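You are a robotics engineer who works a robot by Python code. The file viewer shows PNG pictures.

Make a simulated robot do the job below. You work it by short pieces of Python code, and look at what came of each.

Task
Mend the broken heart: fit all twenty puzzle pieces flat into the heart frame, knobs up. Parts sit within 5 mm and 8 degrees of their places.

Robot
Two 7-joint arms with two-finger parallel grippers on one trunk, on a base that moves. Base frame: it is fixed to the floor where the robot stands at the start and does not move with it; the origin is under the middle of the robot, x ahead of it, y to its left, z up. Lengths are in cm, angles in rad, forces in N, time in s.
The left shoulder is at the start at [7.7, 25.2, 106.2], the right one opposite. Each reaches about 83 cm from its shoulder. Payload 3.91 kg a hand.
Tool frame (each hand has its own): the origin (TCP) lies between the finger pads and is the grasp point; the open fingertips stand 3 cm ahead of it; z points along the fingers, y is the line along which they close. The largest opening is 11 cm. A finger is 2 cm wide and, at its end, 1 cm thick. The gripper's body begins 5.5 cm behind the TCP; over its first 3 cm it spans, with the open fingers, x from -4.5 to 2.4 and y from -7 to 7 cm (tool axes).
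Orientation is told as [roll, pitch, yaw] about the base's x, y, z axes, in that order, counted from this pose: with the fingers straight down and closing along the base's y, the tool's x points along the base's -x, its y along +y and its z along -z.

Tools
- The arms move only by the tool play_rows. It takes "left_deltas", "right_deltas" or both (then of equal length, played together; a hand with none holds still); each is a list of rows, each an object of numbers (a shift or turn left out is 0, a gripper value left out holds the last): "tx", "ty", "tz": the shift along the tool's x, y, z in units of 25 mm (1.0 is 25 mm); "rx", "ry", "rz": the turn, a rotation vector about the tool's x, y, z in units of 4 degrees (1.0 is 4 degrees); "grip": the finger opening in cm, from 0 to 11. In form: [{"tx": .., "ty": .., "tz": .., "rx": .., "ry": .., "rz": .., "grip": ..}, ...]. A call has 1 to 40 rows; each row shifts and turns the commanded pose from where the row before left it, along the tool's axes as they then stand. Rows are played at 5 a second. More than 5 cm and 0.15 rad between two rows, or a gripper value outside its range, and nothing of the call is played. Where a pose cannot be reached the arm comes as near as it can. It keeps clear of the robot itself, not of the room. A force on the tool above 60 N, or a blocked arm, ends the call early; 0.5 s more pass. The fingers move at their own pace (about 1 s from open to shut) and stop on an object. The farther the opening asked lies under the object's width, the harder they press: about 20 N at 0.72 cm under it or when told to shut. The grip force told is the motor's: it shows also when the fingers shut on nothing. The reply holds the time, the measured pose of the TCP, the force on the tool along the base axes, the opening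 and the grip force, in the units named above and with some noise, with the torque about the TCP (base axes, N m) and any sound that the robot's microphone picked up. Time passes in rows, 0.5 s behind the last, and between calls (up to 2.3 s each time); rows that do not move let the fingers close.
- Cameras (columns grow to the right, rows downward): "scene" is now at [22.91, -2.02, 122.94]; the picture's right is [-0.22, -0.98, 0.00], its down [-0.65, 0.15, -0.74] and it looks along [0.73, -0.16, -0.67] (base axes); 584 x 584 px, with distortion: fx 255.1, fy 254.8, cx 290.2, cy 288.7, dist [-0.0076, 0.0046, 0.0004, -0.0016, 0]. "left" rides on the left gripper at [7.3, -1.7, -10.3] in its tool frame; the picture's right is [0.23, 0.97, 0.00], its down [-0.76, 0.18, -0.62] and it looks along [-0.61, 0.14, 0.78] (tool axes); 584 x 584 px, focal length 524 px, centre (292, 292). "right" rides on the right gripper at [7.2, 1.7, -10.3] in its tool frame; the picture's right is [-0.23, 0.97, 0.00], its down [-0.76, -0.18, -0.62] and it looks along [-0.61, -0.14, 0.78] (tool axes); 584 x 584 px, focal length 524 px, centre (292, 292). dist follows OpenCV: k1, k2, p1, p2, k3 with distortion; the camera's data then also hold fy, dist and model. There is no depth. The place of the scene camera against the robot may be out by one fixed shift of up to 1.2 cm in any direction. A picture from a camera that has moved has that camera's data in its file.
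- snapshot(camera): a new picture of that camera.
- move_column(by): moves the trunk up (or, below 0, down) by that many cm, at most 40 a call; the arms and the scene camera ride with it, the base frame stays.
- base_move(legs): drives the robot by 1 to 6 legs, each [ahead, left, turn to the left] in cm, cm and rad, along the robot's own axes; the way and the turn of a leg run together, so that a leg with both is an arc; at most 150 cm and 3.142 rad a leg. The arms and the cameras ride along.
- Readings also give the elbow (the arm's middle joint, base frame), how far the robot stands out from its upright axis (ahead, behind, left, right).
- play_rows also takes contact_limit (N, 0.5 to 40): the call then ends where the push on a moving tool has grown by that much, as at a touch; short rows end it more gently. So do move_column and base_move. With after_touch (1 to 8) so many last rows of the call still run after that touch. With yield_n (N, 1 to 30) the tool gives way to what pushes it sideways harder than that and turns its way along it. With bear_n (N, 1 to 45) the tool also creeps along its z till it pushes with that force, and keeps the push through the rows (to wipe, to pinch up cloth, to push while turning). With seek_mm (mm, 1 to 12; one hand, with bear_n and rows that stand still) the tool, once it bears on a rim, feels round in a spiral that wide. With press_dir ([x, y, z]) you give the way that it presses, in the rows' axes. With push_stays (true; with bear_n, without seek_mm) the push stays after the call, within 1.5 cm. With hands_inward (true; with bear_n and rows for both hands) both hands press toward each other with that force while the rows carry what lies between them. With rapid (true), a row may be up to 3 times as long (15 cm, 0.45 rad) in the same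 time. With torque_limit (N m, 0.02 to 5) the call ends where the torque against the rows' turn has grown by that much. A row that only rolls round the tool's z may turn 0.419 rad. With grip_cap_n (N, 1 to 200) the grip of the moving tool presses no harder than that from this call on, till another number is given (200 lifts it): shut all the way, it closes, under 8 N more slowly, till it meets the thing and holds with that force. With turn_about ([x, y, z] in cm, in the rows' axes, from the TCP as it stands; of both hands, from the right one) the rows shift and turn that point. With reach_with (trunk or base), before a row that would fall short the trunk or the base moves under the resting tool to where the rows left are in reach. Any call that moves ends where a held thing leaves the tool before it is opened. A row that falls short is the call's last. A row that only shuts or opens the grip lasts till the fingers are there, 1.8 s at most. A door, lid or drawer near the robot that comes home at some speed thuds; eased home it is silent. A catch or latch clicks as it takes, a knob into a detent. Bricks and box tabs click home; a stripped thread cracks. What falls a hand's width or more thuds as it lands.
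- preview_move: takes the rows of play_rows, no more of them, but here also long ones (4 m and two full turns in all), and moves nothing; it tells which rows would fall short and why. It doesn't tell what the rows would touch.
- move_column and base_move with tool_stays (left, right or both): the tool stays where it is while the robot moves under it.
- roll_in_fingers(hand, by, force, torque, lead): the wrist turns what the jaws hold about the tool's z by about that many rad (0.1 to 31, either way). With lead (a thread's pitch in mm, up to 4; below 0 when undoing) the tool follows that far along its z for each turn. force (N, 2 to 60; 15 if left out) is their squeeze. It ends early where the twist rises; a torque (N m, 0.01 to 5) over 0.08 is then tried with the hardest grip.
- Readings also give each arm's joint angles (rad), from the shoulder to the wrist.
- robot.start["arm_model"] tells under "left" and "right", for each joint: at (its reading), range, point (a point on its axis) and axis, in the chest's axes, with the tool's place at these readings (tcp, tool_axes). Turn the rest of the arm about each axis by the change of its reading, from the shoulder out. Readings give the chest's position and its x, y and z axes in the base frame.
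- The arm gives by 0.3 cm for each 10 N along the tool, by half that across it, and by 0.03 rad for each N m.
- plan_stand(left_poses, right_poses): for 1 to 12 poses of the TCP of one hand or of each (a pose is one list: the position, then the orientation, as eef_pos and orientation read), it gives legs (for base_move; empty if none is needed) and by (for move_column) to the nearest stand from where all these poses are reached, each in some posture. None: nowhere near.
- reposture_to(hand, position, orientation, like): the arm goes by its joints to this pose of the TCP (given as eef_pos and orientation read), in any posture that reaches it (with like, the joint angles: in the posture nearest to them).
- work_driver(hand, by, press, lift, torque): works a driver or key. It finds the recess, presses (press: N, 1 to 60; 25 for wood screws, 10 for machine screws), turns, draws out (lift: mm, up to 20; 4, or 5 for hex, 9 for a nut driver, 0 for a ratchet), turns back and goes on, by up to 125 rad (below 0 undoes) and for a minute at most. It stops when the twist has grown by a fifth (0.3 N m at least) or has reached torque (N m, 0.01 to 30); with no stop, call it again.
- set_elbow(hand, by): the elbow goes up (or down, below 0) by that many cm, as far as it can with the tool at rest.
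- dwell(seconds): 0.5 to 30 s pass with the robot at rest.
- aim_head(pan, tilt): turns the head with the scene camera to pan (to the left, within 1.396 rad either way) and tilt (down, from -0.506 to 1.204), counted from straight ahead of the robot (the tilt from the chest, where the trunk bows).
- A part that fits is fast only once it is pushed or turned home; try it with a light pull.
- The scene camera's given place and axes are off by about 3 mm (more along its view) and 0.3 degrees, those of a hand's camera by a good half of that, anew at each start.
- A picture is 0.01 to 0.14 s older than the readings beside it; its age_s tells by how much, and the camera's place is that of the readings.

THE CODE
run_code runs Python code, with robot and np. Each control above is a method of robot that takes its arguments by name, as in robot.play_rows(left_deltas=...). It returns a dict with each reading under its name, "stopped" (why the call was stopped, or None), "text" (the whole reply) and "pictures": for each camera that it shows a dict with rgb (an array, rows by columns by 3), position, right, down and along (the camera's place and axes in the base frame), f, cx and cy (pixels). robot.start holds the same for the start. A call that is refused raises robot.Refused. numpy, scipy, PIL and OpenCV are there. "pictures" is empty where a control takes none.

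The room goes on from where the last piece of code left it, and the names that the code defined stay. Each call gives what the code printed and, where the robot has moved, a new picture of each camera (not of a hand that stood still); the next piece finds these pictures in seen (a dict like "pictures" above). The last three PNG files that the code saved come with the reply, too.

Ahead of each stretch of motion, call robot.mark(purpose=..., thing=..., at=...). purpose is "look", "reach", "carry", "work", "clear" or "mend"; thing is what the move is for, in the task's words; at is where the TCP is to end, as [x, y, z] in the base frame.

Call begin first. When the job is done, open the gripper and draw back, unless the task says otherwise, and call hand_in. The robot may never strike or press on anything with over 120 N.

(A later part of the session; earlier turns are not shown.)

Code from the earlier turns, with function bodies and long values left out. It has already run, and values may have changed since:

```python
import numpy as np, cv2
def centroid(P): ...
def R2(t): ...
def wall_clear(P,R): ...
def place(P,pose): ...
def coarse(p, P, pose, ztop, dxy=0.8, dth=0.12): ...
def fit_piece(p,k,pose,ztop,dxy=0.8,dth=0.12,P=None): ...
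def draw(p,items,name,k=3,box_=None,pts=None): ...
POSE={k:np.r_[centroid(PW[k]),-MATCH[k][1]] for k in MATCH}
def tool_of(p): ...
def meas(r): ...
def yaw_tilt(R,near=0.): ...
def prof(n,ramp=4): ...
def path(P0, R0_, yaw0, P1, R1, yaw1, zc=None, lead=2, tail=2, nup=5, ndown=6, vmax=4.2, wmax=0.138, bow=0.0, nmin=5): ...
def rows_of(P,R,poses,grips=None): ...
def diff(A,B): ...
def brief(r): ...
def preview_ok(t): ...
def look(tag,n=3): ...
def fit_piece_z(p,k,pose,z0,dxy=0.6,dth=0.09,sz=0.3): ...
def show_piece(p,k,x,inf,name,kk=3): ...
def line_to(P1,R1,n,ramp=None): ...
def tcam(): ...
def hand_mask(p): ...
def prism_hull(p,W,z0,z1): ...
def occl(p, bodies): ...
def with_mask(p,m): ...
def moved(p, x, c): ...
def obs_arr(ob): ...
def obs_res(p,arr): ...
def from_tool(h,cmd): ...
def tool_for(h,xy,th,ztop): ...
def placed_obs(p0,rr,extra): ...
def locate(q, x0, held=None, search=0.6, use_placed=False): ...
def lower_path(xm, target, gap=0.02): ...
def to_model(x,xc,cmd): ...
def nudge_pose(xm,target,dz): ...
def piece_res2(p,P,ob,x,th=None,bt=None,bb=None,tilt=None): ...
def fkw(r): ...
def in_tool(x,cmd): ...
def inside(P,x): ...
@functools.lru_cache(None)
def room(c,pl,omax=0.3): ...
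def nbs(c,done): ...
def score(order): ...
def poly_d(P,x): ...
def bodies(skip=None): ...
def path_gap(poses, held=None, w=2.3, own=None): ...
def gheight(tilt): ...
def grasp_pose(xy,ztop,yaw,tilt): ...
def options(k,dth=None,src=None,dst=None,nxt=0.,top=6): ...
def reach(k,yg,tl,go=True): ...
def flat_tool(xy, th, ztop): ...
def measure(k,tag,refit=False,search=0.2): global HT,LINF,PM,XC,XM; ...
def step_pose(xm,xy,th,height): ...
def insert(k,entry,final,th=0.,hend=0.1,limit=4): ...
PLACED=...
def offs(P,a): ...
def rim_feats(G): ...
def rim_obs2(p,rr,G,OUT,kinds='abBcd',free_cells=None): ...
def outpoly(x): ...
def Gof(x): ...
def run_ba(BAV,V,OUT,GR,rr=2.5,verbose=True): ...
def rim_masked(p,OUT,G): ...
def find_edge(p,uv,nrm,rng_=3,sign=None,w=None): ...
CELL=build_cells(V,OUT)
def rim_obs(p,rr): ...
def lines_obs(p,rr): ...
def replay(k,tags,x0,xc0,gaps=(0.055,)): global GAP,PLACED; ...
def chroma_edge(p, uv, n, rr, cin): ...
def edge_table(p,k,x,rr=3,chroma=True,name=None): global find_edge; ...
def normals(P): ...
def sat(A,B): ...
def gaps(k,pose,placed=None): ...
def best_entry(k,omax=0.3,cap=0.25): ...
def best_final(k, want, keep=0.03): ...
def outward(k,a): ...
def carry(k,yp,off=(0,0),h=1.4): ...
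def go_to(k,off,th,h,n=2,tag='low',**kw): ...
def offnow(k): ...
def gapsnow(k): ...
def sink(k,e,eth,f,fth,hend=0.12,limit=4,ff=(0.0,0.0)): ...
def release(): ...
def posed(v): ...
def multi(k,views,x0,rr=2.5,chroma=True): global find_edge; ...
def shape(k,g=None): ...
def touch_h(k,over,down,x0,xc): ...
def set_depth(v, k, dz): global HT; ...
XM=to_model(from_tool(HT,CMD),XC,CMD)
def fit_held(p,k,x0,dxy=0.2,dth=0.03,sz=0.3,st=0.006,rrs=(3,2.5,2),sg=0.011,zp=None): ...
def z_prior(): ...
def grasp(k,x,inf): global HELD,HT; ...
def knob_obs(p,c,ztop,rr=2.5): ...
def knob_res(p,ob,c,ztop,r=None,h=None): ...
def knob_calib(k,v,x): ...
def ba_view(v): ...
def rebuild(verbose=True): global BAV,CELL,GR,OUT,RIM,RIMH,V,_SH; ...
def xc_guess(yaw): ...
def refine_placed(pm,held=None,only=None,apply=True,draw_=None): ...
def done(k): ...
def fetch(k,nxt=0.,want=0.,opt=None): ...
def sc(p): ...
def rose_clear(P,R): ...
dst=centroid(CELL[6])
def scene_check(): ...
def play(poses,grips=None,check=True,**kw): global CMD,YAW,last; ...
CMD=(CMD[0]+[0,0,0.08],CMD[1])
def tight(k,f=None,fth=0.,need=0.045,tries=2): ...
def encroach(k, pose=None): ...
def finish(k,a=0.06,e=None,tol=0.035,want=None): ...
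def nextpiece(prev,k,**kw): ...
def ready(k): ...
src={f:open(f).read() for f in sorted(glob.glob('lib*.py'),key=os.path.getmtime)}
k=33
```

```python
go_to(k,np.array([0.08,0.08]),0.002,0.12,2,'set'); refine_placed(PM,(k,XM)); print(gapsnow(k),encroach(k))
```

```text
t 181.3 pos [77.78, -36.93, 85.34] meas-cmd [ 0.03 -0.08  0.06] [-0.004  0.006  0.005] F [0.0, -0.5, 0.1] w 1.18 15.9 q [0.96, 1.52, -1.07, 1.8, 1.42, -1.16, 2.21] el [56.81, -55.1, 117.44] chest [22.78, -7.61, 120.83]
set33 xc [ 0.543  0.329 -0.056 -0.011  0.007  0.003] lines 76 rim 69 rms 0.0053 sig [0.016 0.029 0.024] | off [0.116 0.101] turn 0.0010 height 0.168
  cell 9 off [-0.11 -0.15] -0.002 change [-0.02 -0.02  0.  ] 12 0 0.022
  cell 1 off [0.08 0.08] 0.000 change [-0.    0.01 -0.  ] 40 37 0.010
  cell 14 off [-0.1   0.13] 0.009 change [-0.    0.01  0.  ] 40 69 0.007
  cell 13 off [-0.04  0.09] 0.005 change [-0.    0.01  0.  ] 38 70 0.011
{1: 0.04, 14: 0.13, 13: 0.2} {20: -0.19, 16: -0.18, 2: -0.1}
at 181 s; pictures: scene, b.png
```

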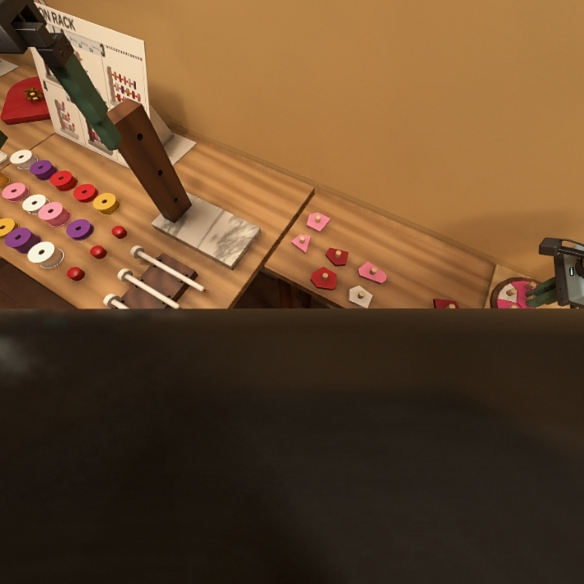

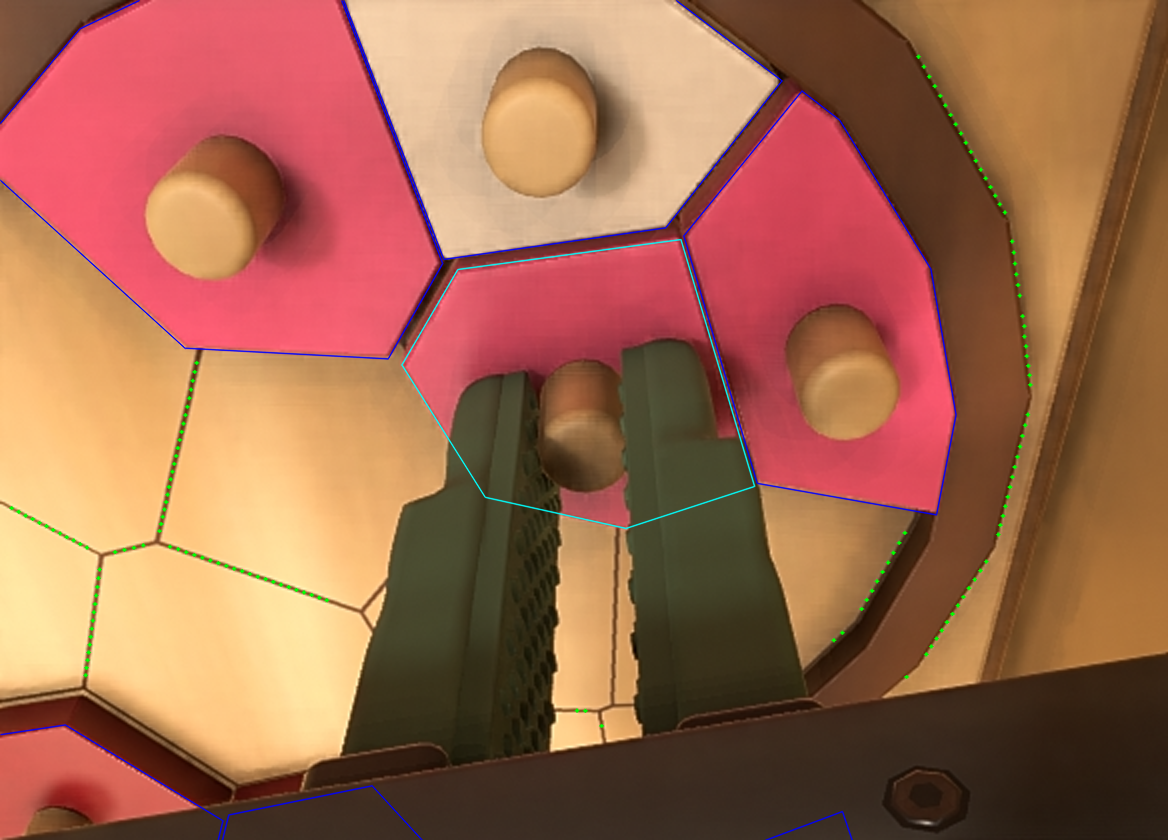

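```python
PLACED[34]=np.array([67.005,-46.079,-0.002,81.64])
k=15; nextpiece(33,k,nxt=0.6)
```

```text
placed 33 in 15 [0.116 0.101] 0.001 {1: 0.04, 14: 0.13, 13: 0.2} count 12
scene {15: (0.4, 0.7)}
plan (4.02, -1.1, 0.0, 1.4, 11.53)
reach 15 13 rows, bow 0 gap (0.52, ('finger-knob', 33, 0))
t 184.5 pos [60.68, -22.55, 88.18] meas-cmd [0.01 0.03 0.23] [-0.004  0.002 -0.001] F [0.6, 0.5, -0.1] w 2.3 0.2 q [1.03, 1.37, -1.16, 2.45, 1.11, -1.41, 2.71] el [59.12, -52.93, 113.59] chest [22.79, -7.6, 120.79]
seen [ 60.666 -22.483  -2.524  80.32   -0.004   0.002] expected [ 60.666 -22.581  -2.496] 131 0.0133
t 186.2 pos [60.8, -22.55, 83.91] meas-cmd [ 0.13 -0.07  0.19] [-0.003  0.003 -0.001] F [0.1, -0.6, 0.1] w 1.18 16.2 q [0.95, 1.32, -1.21, 2.37, 1.0, -1.34, 2.7] el [59.31, -52.17, 111.52] chest [22.79, -7.6, 120.79]
held [ 60.602 -22.389  -2.524  80.372   0.      0.001] by size 80.42 by table 80.33 99 0.0078 0.009
carry 15 27 rows, bow 0 gap (1.97, ('piece-knob', 32, 21))
t 192.0 pos [69.23, -36.59, 86.38] meas-cmd [0.07 0.08 0.02] [-0.006  0.007  0.005] F [-1.4, 1.0, 0.2] w 1.18 16.5 q [0.98, 1.69, -1.24, 2.12, 1.33, -1.03, -0.39] el [53.67, -57.13, 122.25] chest [22.66, -7.72, 121.07]
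in hand [-0.002 -0.011  0.006  0.002] [-0.001  0.   ] 96 0.0041 0.005
over15 xc [ 0.464  0.035 -0.048 -0.004  0.01   0.003] lines 109 rim 104 rms 0.0078 sig [0.013 0.014 0.022] | off [-0.165 -0.224] turn 0.0103 height 1.369
  cell 1 off [0.1  0.07] 0.000 change [ 0.03 -0.   -0.  ] 8 16 0.005
  cell 14 off [-0.07  0.12] 0.008 change [ 0.04 -0.01 -0.  ] 39 17 0.014
  cell 13 off [0.02 0.11] 0.006 change [0.06 0.02 0.  ] 0 14 0.008
  cell 15 off [0.17 0.19] 0.001 change [0.06 0.09 0.  ] 40 29 0.018
entry [ 0.029 -0.237] 3.5178970370636545e-06 {'rim': 0.27, 13: 0.27} now {'rim': 0.09, 13: 0.43}
at 192 s; pictures: scene, right, a.png, b.png
```

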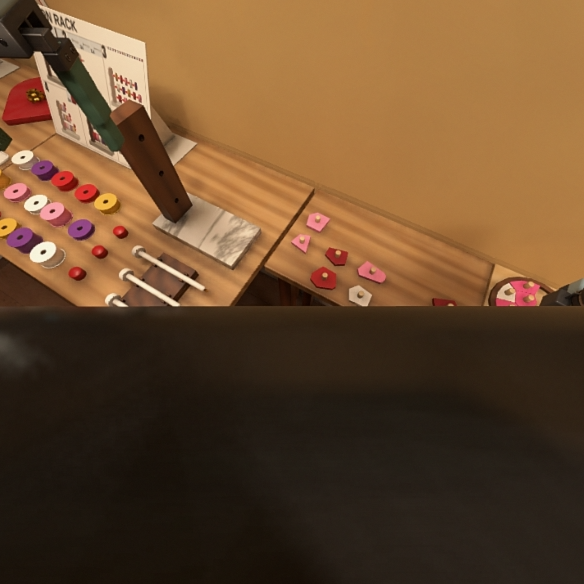

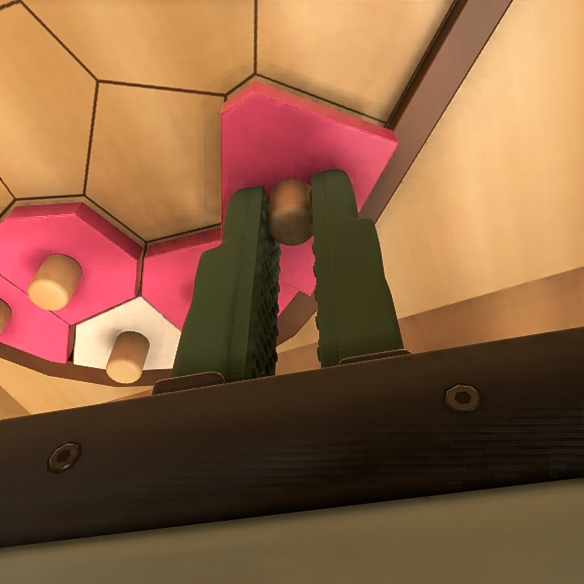

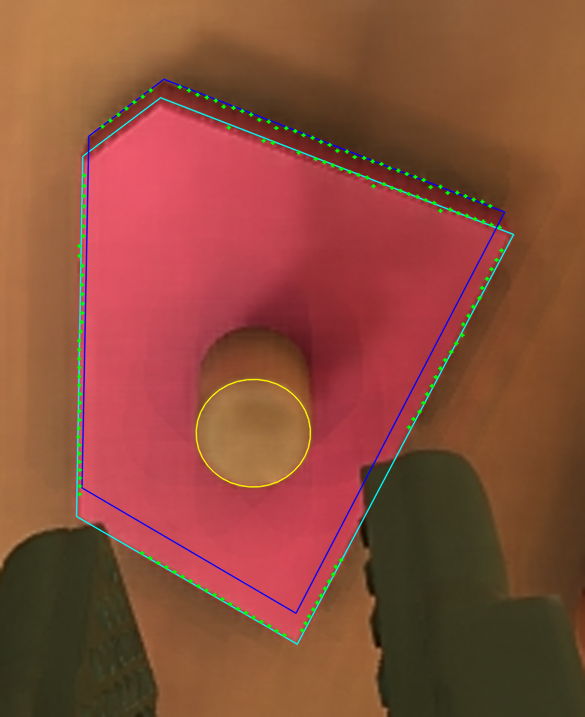

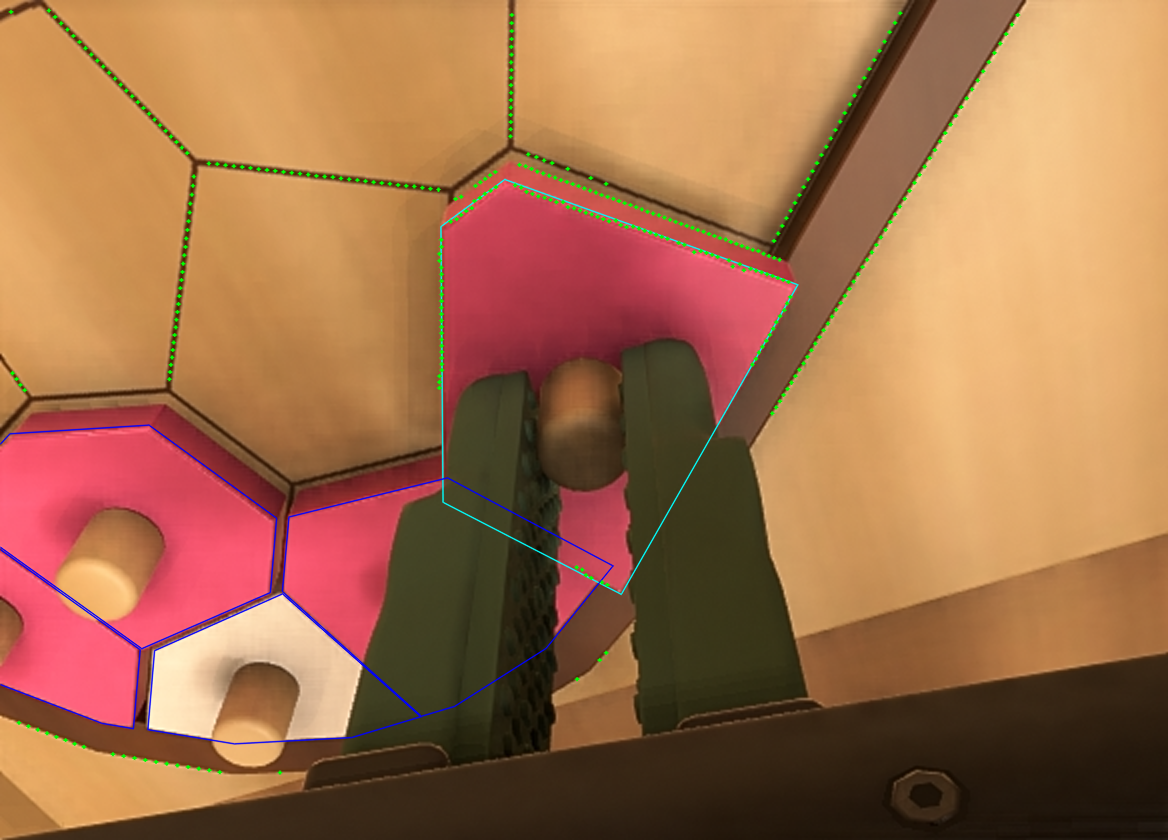

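```python
PLACED[32][:2]=centroid(CELL[13])+[-0.02,0.07]
if ready(k): finish(k,a=0.08)
```

```text
t 193.4 pos [69.35, -36.45, 85.34] meas-cmd [ 0.03 -0.06  0.22] [-0.006  0.008  0.005] F [0.1, -0.2, -0.3] w 1.18 16.9 q [0.97, 1.66, -1.25, 2.1, 1.31, -1.02, -0.37] el [54.34, -57.37, 121.03] chest [22.66, -7.72, 121.07]
down15 xc [ 0.513 -0.071  0.051 -0.004  0.01   0.005] lines 139 rim 105 rms 0.0075 sig [0.011 0.012 0.019] | off [ 0.043 -0.045] turn 0.0011 height 0.229
  final wanted [-0.006  0.062] {'rim': 0.03, 13: 0.07} now {'rim': 0.14, 13: 0.09} over {11: -0.04, 19: 0.01, 20: 0.02}
  cell 1 off [0.11 0.08] -0.000 change [ 0.  0. -0.] 0 14 0.003
  cell 14 off [-0.07  0.12] 0.007 change [-0. -0. -0.] 25 18 0.008
  cell 13 off [0.02 0.11] 0.007 change [0.04 0.04 0.  ] 0 17 0.007
  cell 15 off [0.19 0.23] 0.001 change [ 0.02  0.04 -0.  ] 40 25 0.019
at 193 s; pictures: scene, right, b.png
```

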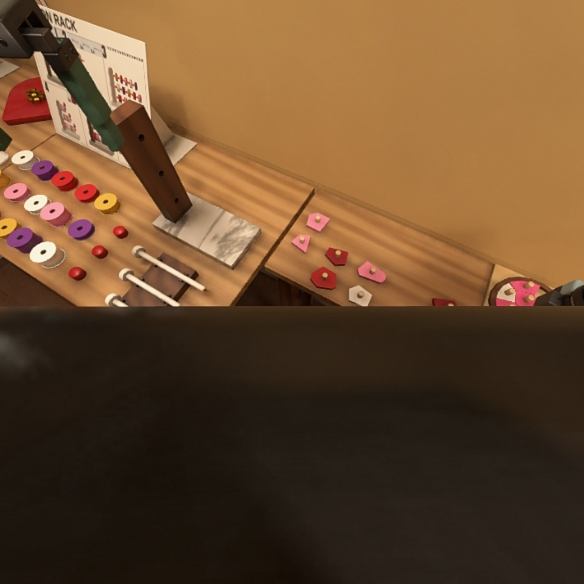

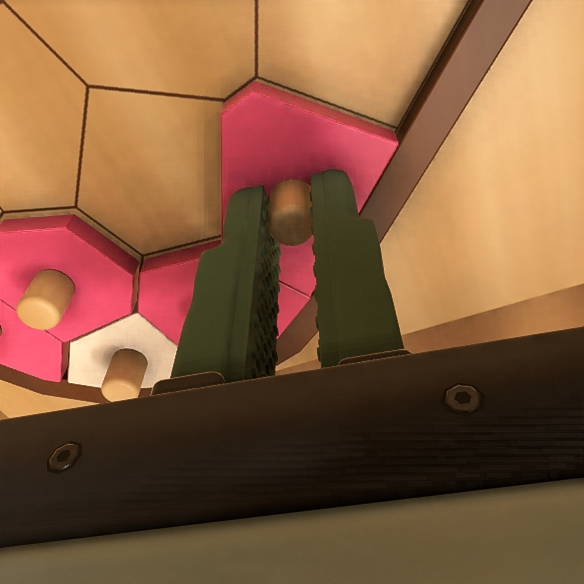

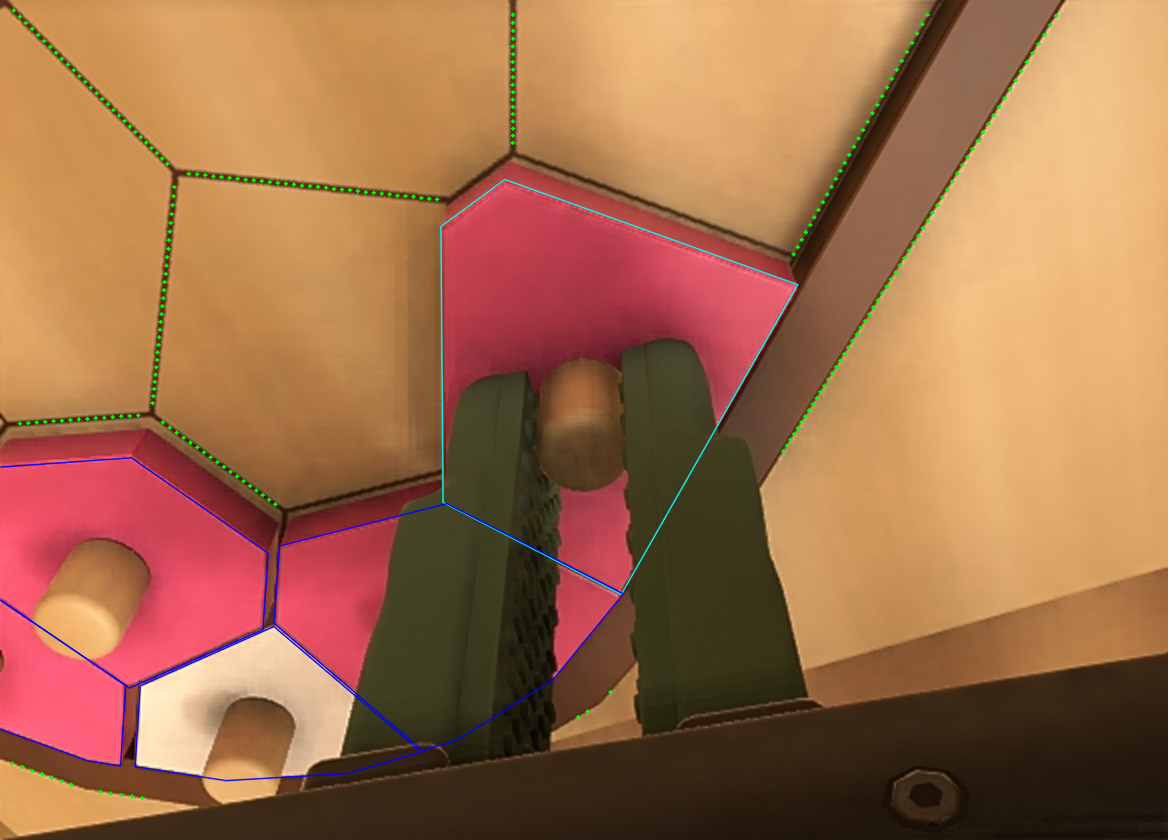

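```python
go_to(k,np.array([-0.015,0.07]),0.001,0.12,2,'set'); refine_placed(PM,(k,XM)); print(gapsnow(k),encroach(k))
```

```text
t 194.0 pos [69.37, -36.33, 85.24] meas-cmd [ 0.11 -0.06  0.23] [-0.005  0.008  0.007] F [0.8, 0.7, -0.5] w 1.18 15.7 q [0.97, 1.66, -1.25, 2.1, 1.31, -1.02, -0.37] el [54.17, -56.99, 121.07] chest [22.65, -7.72, 121.07]
set15 xc [ 0.536 -0.035  0.079 -0.004  0.01   0.005] lines 167 rim 103 rms 0.0072 sig [0.008 0.01  0.018] | off [0.007 0.107] turn 0.0014 height 0.148
  cell 1 off [0.11 0.08] -0.000 change [ 0.  0. -0.] 0 13 0.003
  cell 14 off [-0.07  0.11] 0.006 change [ 0. -0. -0.] 26 19 0.008
  cell 13 off [0.03 0.12] 0.007 change [ 0.01  0.01 -0.  ] 0 19 0.005
  cell 15 off [0.19 0.24] 0.001 change [-0.    0.01  0.  ] 37 24 0.021
{'rim': -0.01, 13: 0.1} {11: -0.13, 19: -0.15, 20: -0.08}
at 194 s; pictures: scene, b.png
```

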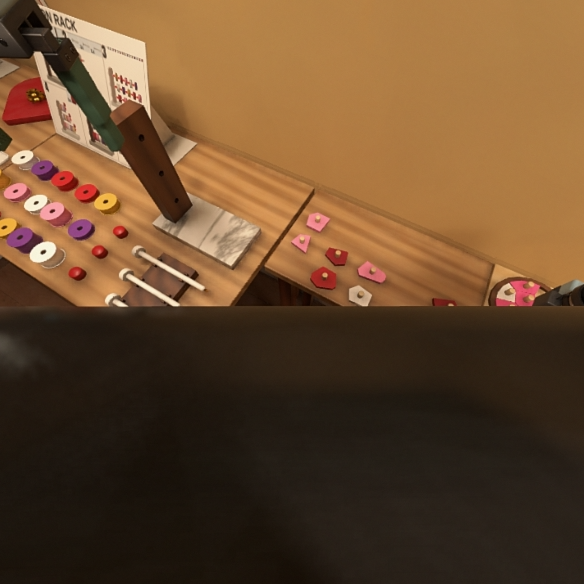

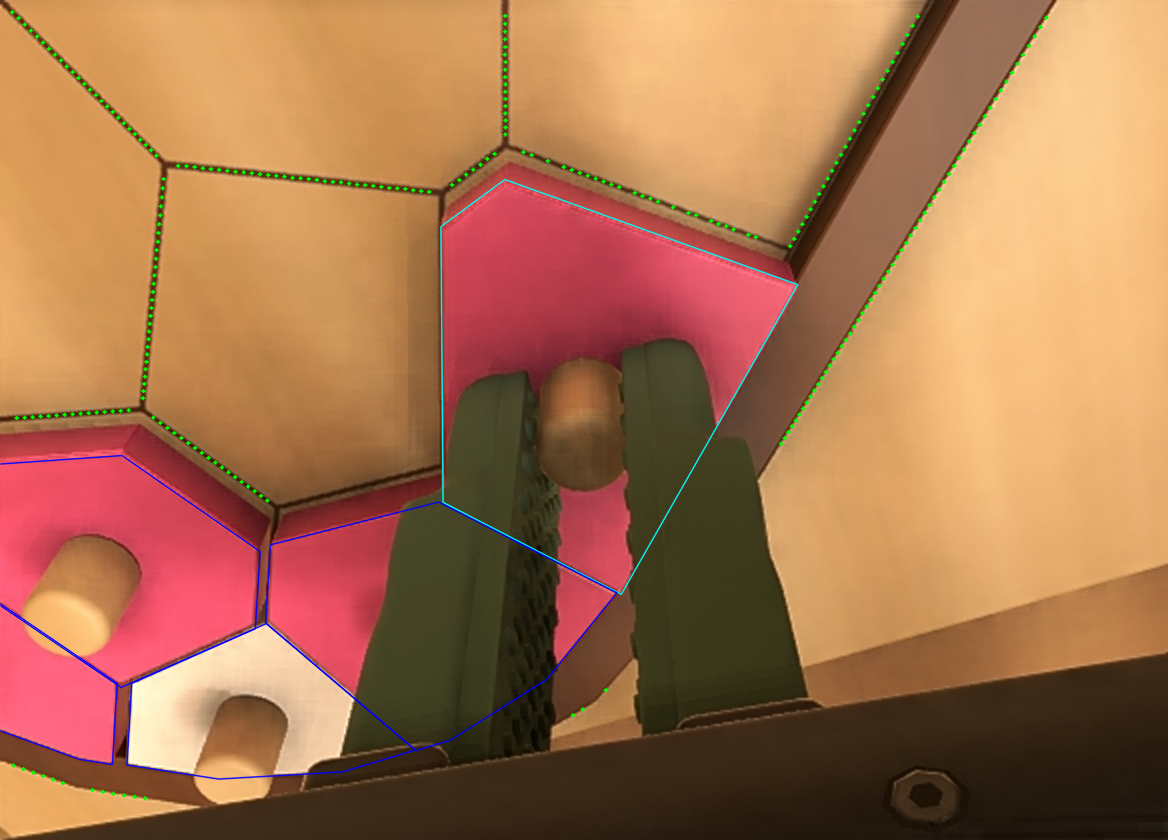

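```python
PLACED[32][:2]=centroid(CELL[13])+[-0.01,0.08]; PLACED[33][:2]=centroid(CELL[15])+[0.12,0.12]; PLACED[11][:2]=centroid(CELL[14])+[-0.09,0.11]; PLACED[42][:2]=centroid(CELL[1])+[0.09,0.07]
print(options(13,nxt=3.2))
k=13; nextpiece(15,k,nxt=3.2)
```

```text
[(2.17, 1.4, 0.0, 0.89, 6.87), (2.17, 1.35, 0.0, 0.84, 6.9), (2.17, 1.3, 0.0, 0.79, 6.94)]
placed 15 in 12 [0.007 0.107] 0.0014 {'rim': -0.01, 13: 0.05} count 13
scene {}
plan (2.17, 1.4, 0.0, 0.89, 6.87)
reach 13 15 rows, bow 0 gap (0.54, ('finger-knob', 15, 0))
t 197.7 pos [60.38, -3.92, 88.16] meas-cmd [-0.18 -0.02  0.21] [-0.007  0.007  0.002] F [-0.1, -0.8, -1.0] w 2.31 0.1 q [1.21, 0.69, -1.2, 2.12, 1.07, -1.75, 0.41] el [65.38, -33.69, 103.22] chest [22.84, -7.6, 120.91]
seen [60.805 -3.722  0.512 80.363  0.008 -0.004] expected [60.563 -3.898  0.506] 112 0.0165
t 199.3 pos [60.87, -3.73, 84.0] meas-cmd [ 0.06 -0.01  0.24] [-0.005  0.005  0.002] F [-0.1, -0.5, 2.9] w 1.22 16.3 q [1.17, 0.69, -1.26, 2.04, 1.0, -1.65, 0.37] el [64.54, -34.26, 102.11] chest [22.84, -7.6, 120.89]
held [60.911 -3.742  0.585 80.305  0.006 -0.001] by size 80.17 by table 80.35 98 0.0086 -0.015
carry 13 17 rows, bow 0 gap (0.87, ('piece-knob', 32, 11))
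t 203.0 pos [73.21, -38.38, 86.48] meas-cmd [0.09 0.05 0.  ] [-0.001  0.008  0.002] F [0.8, -0.9, 0.3] w 1.22 16.0 q [0.88, 1.67, -1.09, 1.97, 1.43, -1.05, 0.07] el [54.33, -56.95, 121.69] chest [22.86, -7.59, 120.88]
in hand [-0.011  0.002  0.001 -0.006] [ 0.004 -0.004] 97 0.0072 -0.017
over13 xc [ 0.483  0.063 -0.014 -0.003  0.009  0.001] lines 150 rim 146 rms 0.004 sig [0.01 0.01 0.01] | off [ 0.026 -0.143] turn 0.0023 height 1.397
  cell 18 off [-0.03  0.07] 0.001 change [-0.03 -0.01  0.  ] 0 26 0.001
  cell 13 off [0.01 0.1 ] 0.005 change [ 0.02  0.02 -0.  ] 27 42 0.010
  cell 12 off [0.03 0.12] -0.005 change [ 0.02  0.01 -0.01] 40 95 0.016
entry [ 0.065 -0.218] 3.629674398109201e-06 {13: 0.39, 15: 0.27, 12: 0.26} now {13: 0.33, 15: 0.28, 12: 0.19}
at 203 s; pictures: scene, right, a.png, b.png
```

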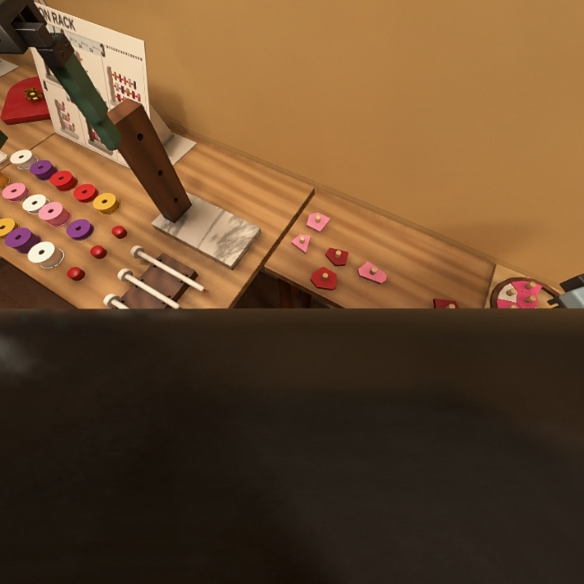

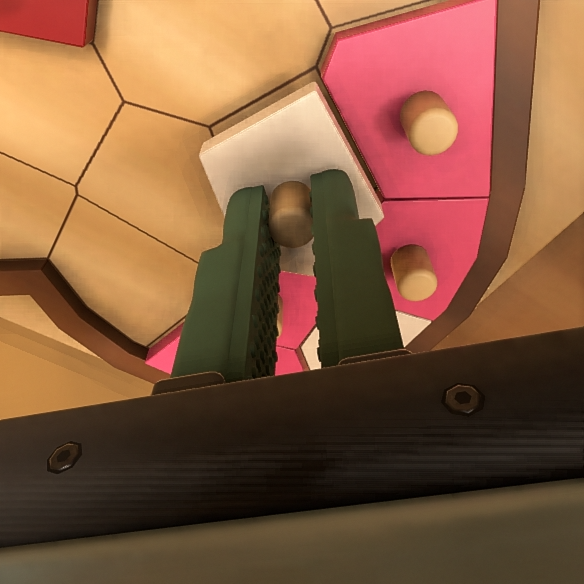

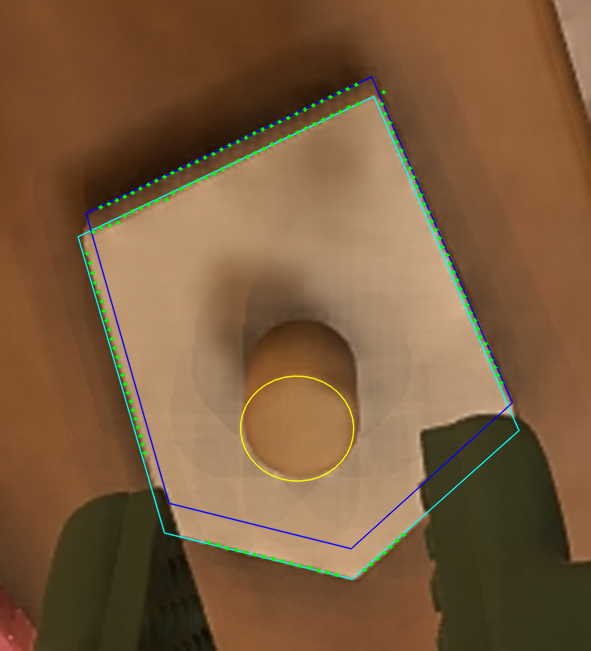

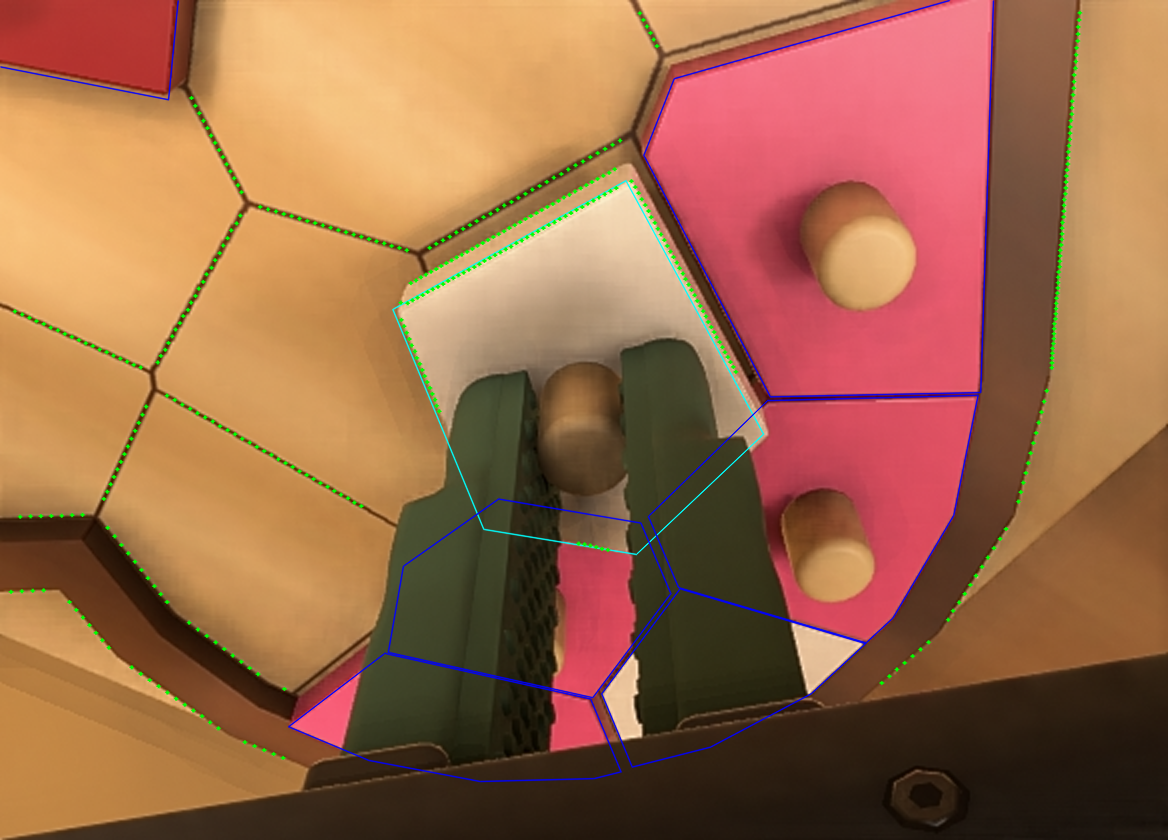

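```python
if ready(k): finish(k,want=(0.01,0.14),tol=-0.04)
```

```text
t 204.5 pos [73.19, -38.24, 85.26] meas-cmd [ 0.09 -0.09  0.05] [-0.006  0.004  0.006] F [1.3, -1.5, 0.0] w 1.22 15.6 q [0.86, 1.65, -1.1, 1.96, 1.4, -1.03, 0.09] el [54.71, -56.65, 120.69] chest [22.87, -7.61, 120.88]
down13 xc [ 0.443 -0.043 -0.074 -0.004  0.007  0.003] lines 162 rim 143 rms 0.0038 sig [0.007 0.008 0.009] | off [-0.028  0.033] turn 0.0017 height 0.070
  final wanted [0.01 0.14] {13: 0.04, 15: 0.18, 12: 0.05} now {13: 0.16, 15: 0.26, 12: 0.07} over {19: -0.06, 16: -0.08}
t 205.1 pos [73.21, -38.19, 85.35] meas-cmd [ 0.07 -0.15  0.07] [-0.009  0.005  0.003] F [0.9, -2.3, -1.2] w 1.22 15.9 q [0.87, 1.64, -1.09, 1.96, 1.4, -1.04, 0.09] el [54.64, -56.92, 120.52] chest [22.88, -7.61, 120.88]
set13 xc [ 0.451 -0.029 -0.069 -0.006  0.008  0.003] lines 184 rim 143 rms 0.0038 sig [0.007 0.008 0.01 ] | off [0.018 0.152] turn 0.0008 height 0.145
  nudged {13: 0.03, 15: 0.17, 12: 0.05} over {19: -0.19, 16: -0.13}
  cell 18 off [-0.03  0.07] 0.001 change [-0. -0.  0.] 0 17 0.002
  cell 13 off [0.01 0.11] 0.004 change [ 0.01  0.02 -0.  ] 24 43 0.009
  cell 12 off [-0.01  0.14] -0.002 change [-0.03  0.02  0.  ] 40 97 0.014
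at 205 s; pictures: scene, right, b.png
```

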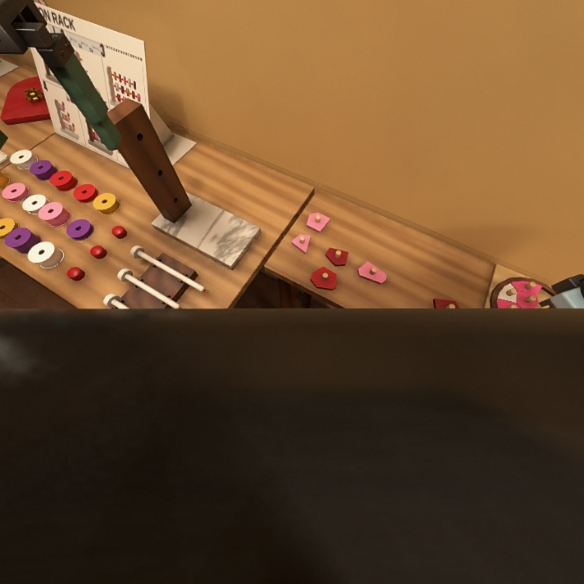

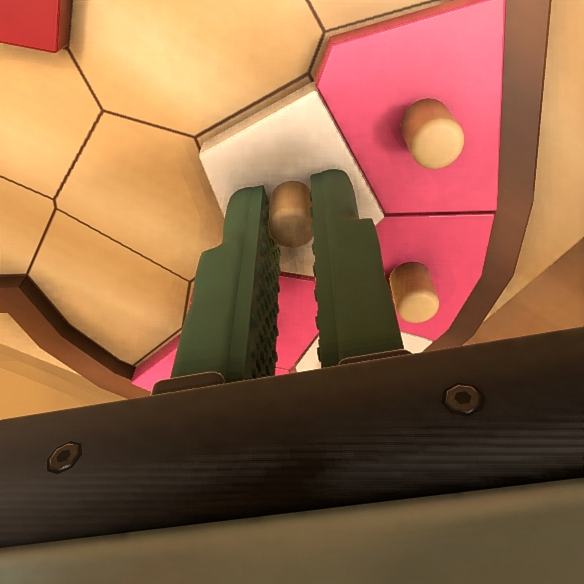

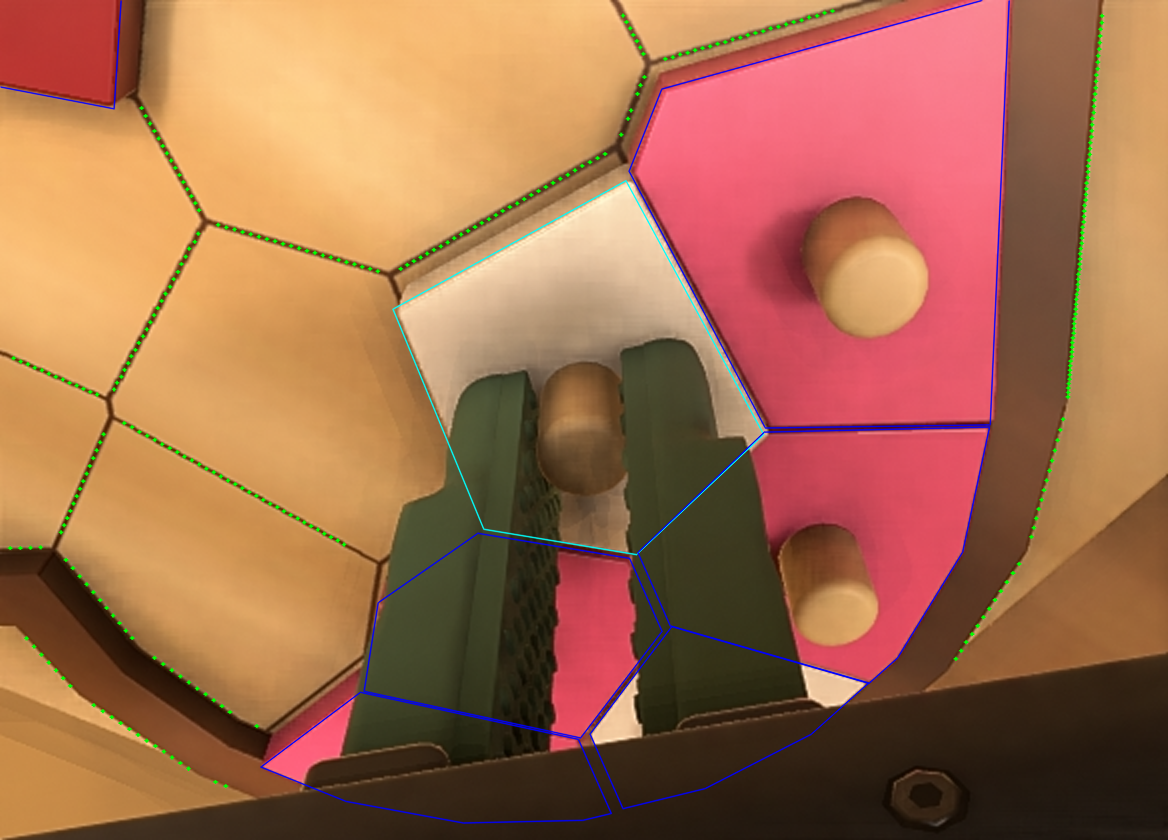

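```python
print(last_src:=[s for s in src.values() if 'def wall_clear' in s][-1][:1500])
O=options(25,top=400)
print([o for o in O if o[3]>o[1]][:6]); print([o for o in O if o[3]<o[1]][:6])
dst=centroid(CELL[2])
for yp in (1.5,1.8,2.1,2.4,2.7,3.0):
    print(yp,[round(wall_clear(*grasp_pose(dst,81.6,yp,tl)),1) for tl in (-0.3,-0.2,-0.1,0,0.1,0.2,0.3)])
```

```text
Traceback (most recent call last):
  File "code105", line 1, in <module>
    print(last_src:=[s for s in src.values() if 'def wall_clear' in s][-1][:1500])
                    ~~~~~~~~~~~~~~~~~~~~~~~~~~~~~~~~~~~~~~~~~~~~~~~~~~^^^^
IndexError: list index out of range
at 205 s; pictures: none, as the robot has not moved
```

```python
O=options(25,top=400)
print([o for o in O if o[3]>o[1]][:6]); print([o for o in O if o[3]<o[1]][:6])
dst=centroid(CELL[2])
for yp in (1.5,1.8,2.1,2.4,2.7,3.0):
    print(yp,[round(wall_clear(*grasp_pose(dst,81.6,yp,tl)),1) for tl in (-0.3,-0.2,-0.1,0,0.1,0.2,0.3)])
```

```text
[(7.65, -0.6, -0.2, 2.07, 1.53)]
[(7.94, 3.2, 0.3, -0.41, 2.97), (7.97, 3.25, 0.3, -0.36, 3.21), (7.98, 3.05, 0.4, -0.56, 3.07), (8.04, 3.1, 0.4, -0.51, 3.3), (8.08, 3.0, 0.4, -0.61, 2.85), (8.1, 3.15, 0.4, -0.46, 3.54)]
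1.5 [np.float64(0.2), np.float64(0.4), np.float64(0.5), np.float64(0.7), np.float64(0.8), np.float64(1.0), np.float64(1.0)]
1.8 [np.float64(1.3), np.float64(1.2), np.float64(1.0), np.float64(0.7), np.float64(0.2), np.float64(-0.3), np.float64(-0.8)]
2.1 [np.float64(2.0), np.float64(1.5), np.float64(0.9), np.float64(0.4), np.float64(-0.4), np.float64(-1.5), np.float64(-2.5)]
2.4 [np.float64(0.9), np.float64(0.0), np.float64(-0.8), np.float64(-1.6), np.float64(-2.7), np.float64(-3.8), np.float64(-4.8)]
2.7 [np.float64(0.3), np.float64(-0.8), np.float64(-1.8), np.float64(-2.7), np.float64(-4.2), np.float64(-5.5), np.float64(-6.7)]
3.0 [np.float64(0.3), np.float64(-0.9), np.float64(-2.0), np.float64(-3.0), np.float64(-4.6), np.float64(-6.0), np.float64(-7.4)]
at 205 s; pictures: none, as the robot has not moved
```

```python
print([j['range'] for j in robot.start['arm_model']['right']['joints']] if 'joints' in robot.start['arm_model']['right'] else robot.start['arm_model']['right'])
d=(-POSE[25][2]+np.pi)%(2*np.pi)-np.pi-2*np.pi
for yg,tl in ((3.2,0.3),(3.35,0.2),(3.45,0.2),(3.5,0.1)):
    print(yg,tl,round(yg+d,2),round(wall_clear(*grasp_pose(dst,81.6,yg+d,tl)),2))
    ps,gr=reach(25,yg,tl,go=False); print(robot.preview_move(right_deltas=rows_of(*CMD,ps,gr))['text'][:300])
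```

```text
{'at': [0.10245, 2.2993, 0.63565, 1.81741, 2.20243, -1.46241, 0.60563], 'range': [[-1.15192, 2.96706], [-0.40143, 2.56563], [-2.56563, 2.56563], [0.03491, 2.51327], [-2.86234, 2.86234], [-2.00713, 2.00713], [-3.00197, 3.00197]], 'point': [[2.0, -18.2, 0.0], [2.0, -25.2, 0.0], [1.32, -32.65, 6.61], [2.0, -48.85, 23.61], [9.72, -45.17, 29.31], [25.36, -33.36, 36.53], [28.3, -33.36, 31.88]], 'axis': [[0.0, -1.0, 0.0], [-0.9948, 0.0, -0.1022], [-0.068, -0.7462, 0.6622], [-0.6519, 0.5357, 0.5367], [0.749, 0.5654, 0.3454], [0.4805, -0.8224, 0.3044], [0.5346, -0.0005, -0.8451]], 'slides': [False, False, False, False, False, False, False], 'tcp': [35.52, -33.37, 20.47], 'tool_axes': [[-0.8451, 0.0005, -0.5346], [0.0007, 1.0, -0.0002], [0.5346, -0.0005, -0.8451]]}
3.2 0.3 -0.41 2.97
reach 25 25 rows, bow 0 gap (1.21, ('finger-knob', 15, 3))
every row is in reach
3.35 0.2 -0.26 2.87
reach 25 26 rows, bow 0 gap (1.21, ('finger-knob', 15, 3))
every row is in reach
3.45 0.2 -0.16 3.4
reach 25 27 rows, bow 0 gap (1.21, ('finger-knob', 15, 3))
every row is in reach
3.5 0.1 -0.11 2.8
reach 25 27 rows, bow 0 gap (1.21, ('finger-knob', 15, 3))
every row is in reach
at 205 s; pictures: scene
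```

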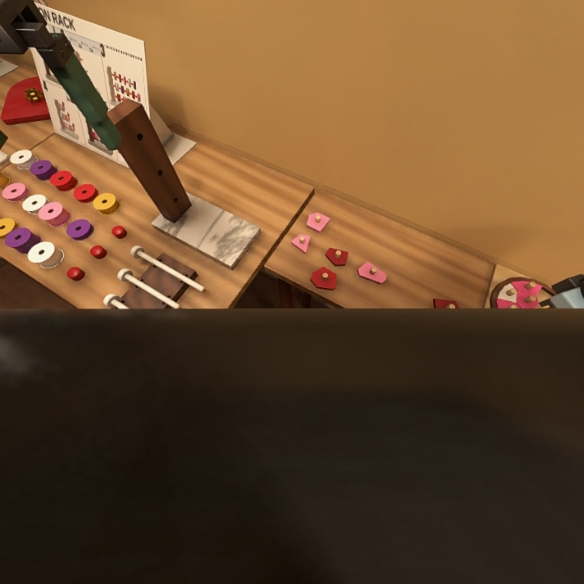

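```python
k=25; nextpiece(13,k,opt=(0,3.5,0.1,round(3.5+d,2)))
```

```text
placed 13 in 20 [0.018 0.152] 0.0008 {13: 0.05, 15: 0.17, 12: 0.1} count 14
scene {}
plan (0, 3.5, 0.1, np.float64(-0.11))
reach 25 27 rows, bow 0 gap (0.45, ('finger-knob', 13, 0))
t 211.1 pos [67.92, -22.17, 88.12] meas-cmd [-0.11  0.03  0.11] [-0.003  0.005  0.003] F [0.0, 0.5, -0.1] w 2.3 0.1 q [1.08, 1.27, -1.06, 2.14, 1.31, -1.5, -2.15] el [60.8, -50.62, 111.79] chest [22.85, -7.49, 120.7]
seen [ 67.536 -22.402  -2.723  80.544  -0.002   0.004] expected [ 67.429 -22.42   -2.67 ] 116 0.0065
t 212.7 pos [67.66, -22.41, 83.88] meas-cmd [-0.1  -0.09 -0.13] [-0.004  0.005  0.004] F [0.1, 0.4, 0.0] w 1.18 15.7 q [1.01, 1.24, -1.1, 2.09, 1.23, -1.42, -2.16] el [60.37, -50.45, 110.58] chest [22.85, -7.5, 120.7]
held [ 67.545 -22.367  -2.72   80.594  -0.002  -0.   ] by size 80.53 by table 80.64 99 0.0064 -0.007
carry 25 34 rows, bow 0 gap (1.44, ('piece-knob', 33, 28))
t 219.8 pos [80.08, -41.52, 86.59] meas-cmd [ 0.15 -0.15  0.16] [-0.005  0.004  0.004] F [0.6, 0.1, -0.2] w 1.18 15.7 q [0.93, 1.62, -1.06, 1.77, 1.44, -1.02, 0.79] el [55.43, -56.33, 120.01] chest [23.08, -7.48, 120.34]
in hand [ 0.014  0.016 -0.     0.002] [0.002 0.001] 103 0.0051 0.003
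over25 xc [ 0.433  0.086 -0.067 -0.003  0.007  0.002] lines 119 rim 64 rms 0.0047 sig [0.011 0.01  0.02 ] | off [-0.241 -0.235] turn 0.0022 height 1.352
  cell 1 off [0.1  0.06] 0.001 change [ 0.01 -0.01  0.  ] 40 47 0.010
  cell 4 off [-0.02  0.03] 0.001 change [-0.   -0.04  0.  ] 40 67 0.013
  cell 15 off [0.18 0.15] -0.003 change [ 0.06  0.03 -0.  ] 40 74 0.020
entry [-0.263 -0.144] -1.4651263664126357e-05 {'rim': 0.21, 1: 0.37, 15: 0.21} now {'rim': 0.14, 1: 0.45, 15: 0.3}
at 220 s; pictures: scene, right, a.png, b.png
```

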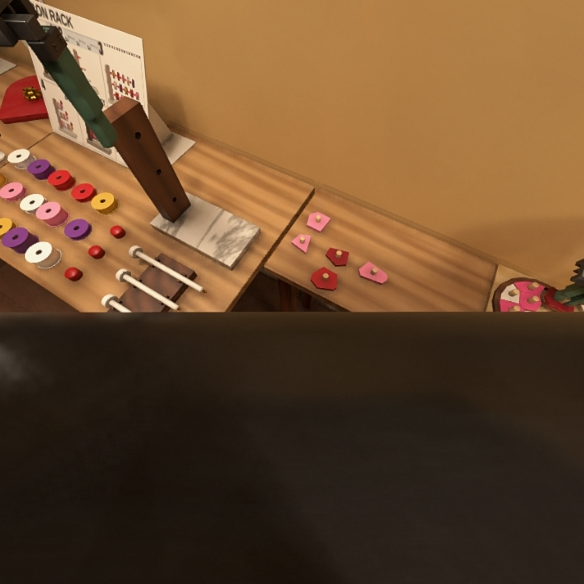

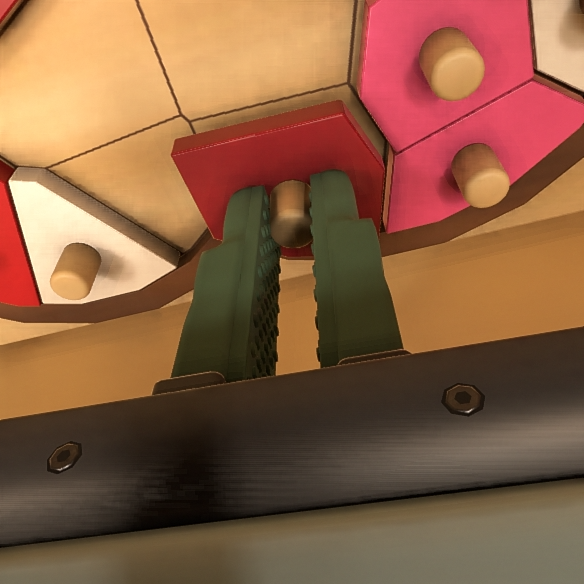

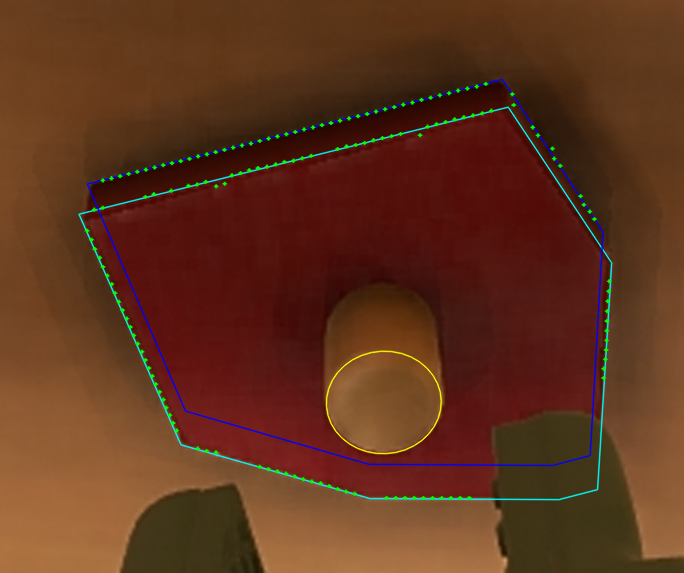

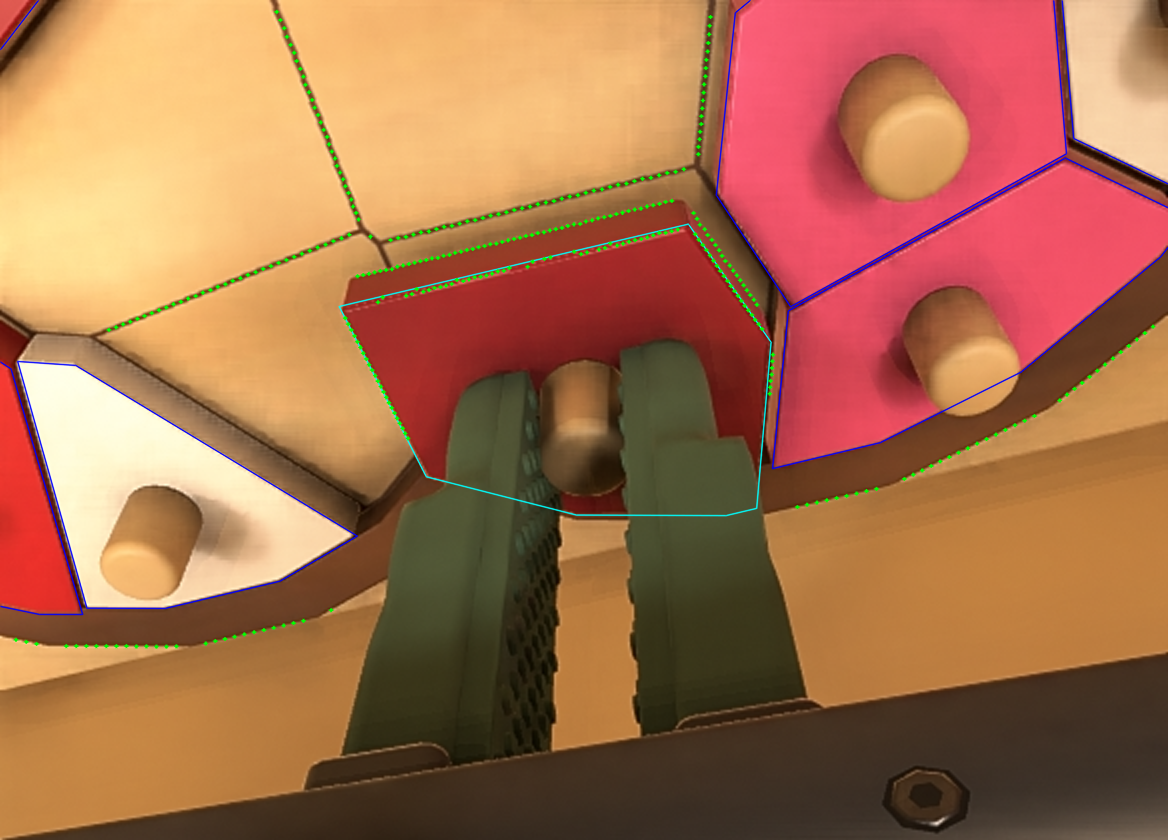

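```python
PLACED[33][:2]=centroid(CELL[15])+[0.14,0.12]
if ready(k): finish(k,want=(0.08,0.08),tol=-0.02)
```

```text
t 221.3 pos [80.19, -41.15, 85.46] meas-cmd [-0.04 -0.09  0.25] [-0.005  0.004  0.002] F [-0.2, 0.7, -0.4] w 1.18 15.6 q [0.92, 1.6, -1.06, 1.75, 1.42, -1.02, 0.8] el [55.77, -56.33, 119.14] chest [23.08, -7.48, 120.34]
down25 xc [ 0.313  0.166  0.096 -0.004  0.007  0.   ] lines 88 rim 68 rms 0.0041 sig [0.02  0.013 0.02 ] | off [-0.064  0.159] turn 0.0026 height 0.293
  final wanted [0.056 0.08 ] {'rim': 0.03, 1: 0.07, 15: 0.09} now {'rim': 0.15, 1: 0.03, 15: -0.02} over {16: 0.03, 3: -0.2}
t 221.9 pos [80.38, -41.05, 85.17] meas-cmd [0.03 0.09 0.12] [-0.005  0.004  0.001] F [0.3, -0.9, -0.2] w 1.18 16.0 q [0.92, 1.59, -1.06, 1.74, 1.42, -1.02, 0.8] el [56.02, -55.88, 118.54] chest [23.07, -7.49, 120.34]
set25 xc [ 0.338  0.23   0.056 -0.003  0.008 -0.002] lines 93 rim 69 rms 0.0042 sig [0.019 0.013 0.02 ] | off [0.081 0.145] turn 0.0021 height 0.100
  nudged {'rim': 0.0, 1: 0.01, 15: 0.04} over {16: -0.11, 3: -0.18}
  cell 1 off [0.11 0.06] 0.002 change [0.01 0.   0.  ] 40 46 0.011
  cell 4 off [-0.02  0.01] 0.003 change [ 0.   -0.01  0.  ] 38 34 0.014
  cell 15 off [0.18 0.16] -0.010 change [ 0.04  0.04 -0.01] 40 82 0.019
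at 222 s; pictures: scene, right, b.png
```

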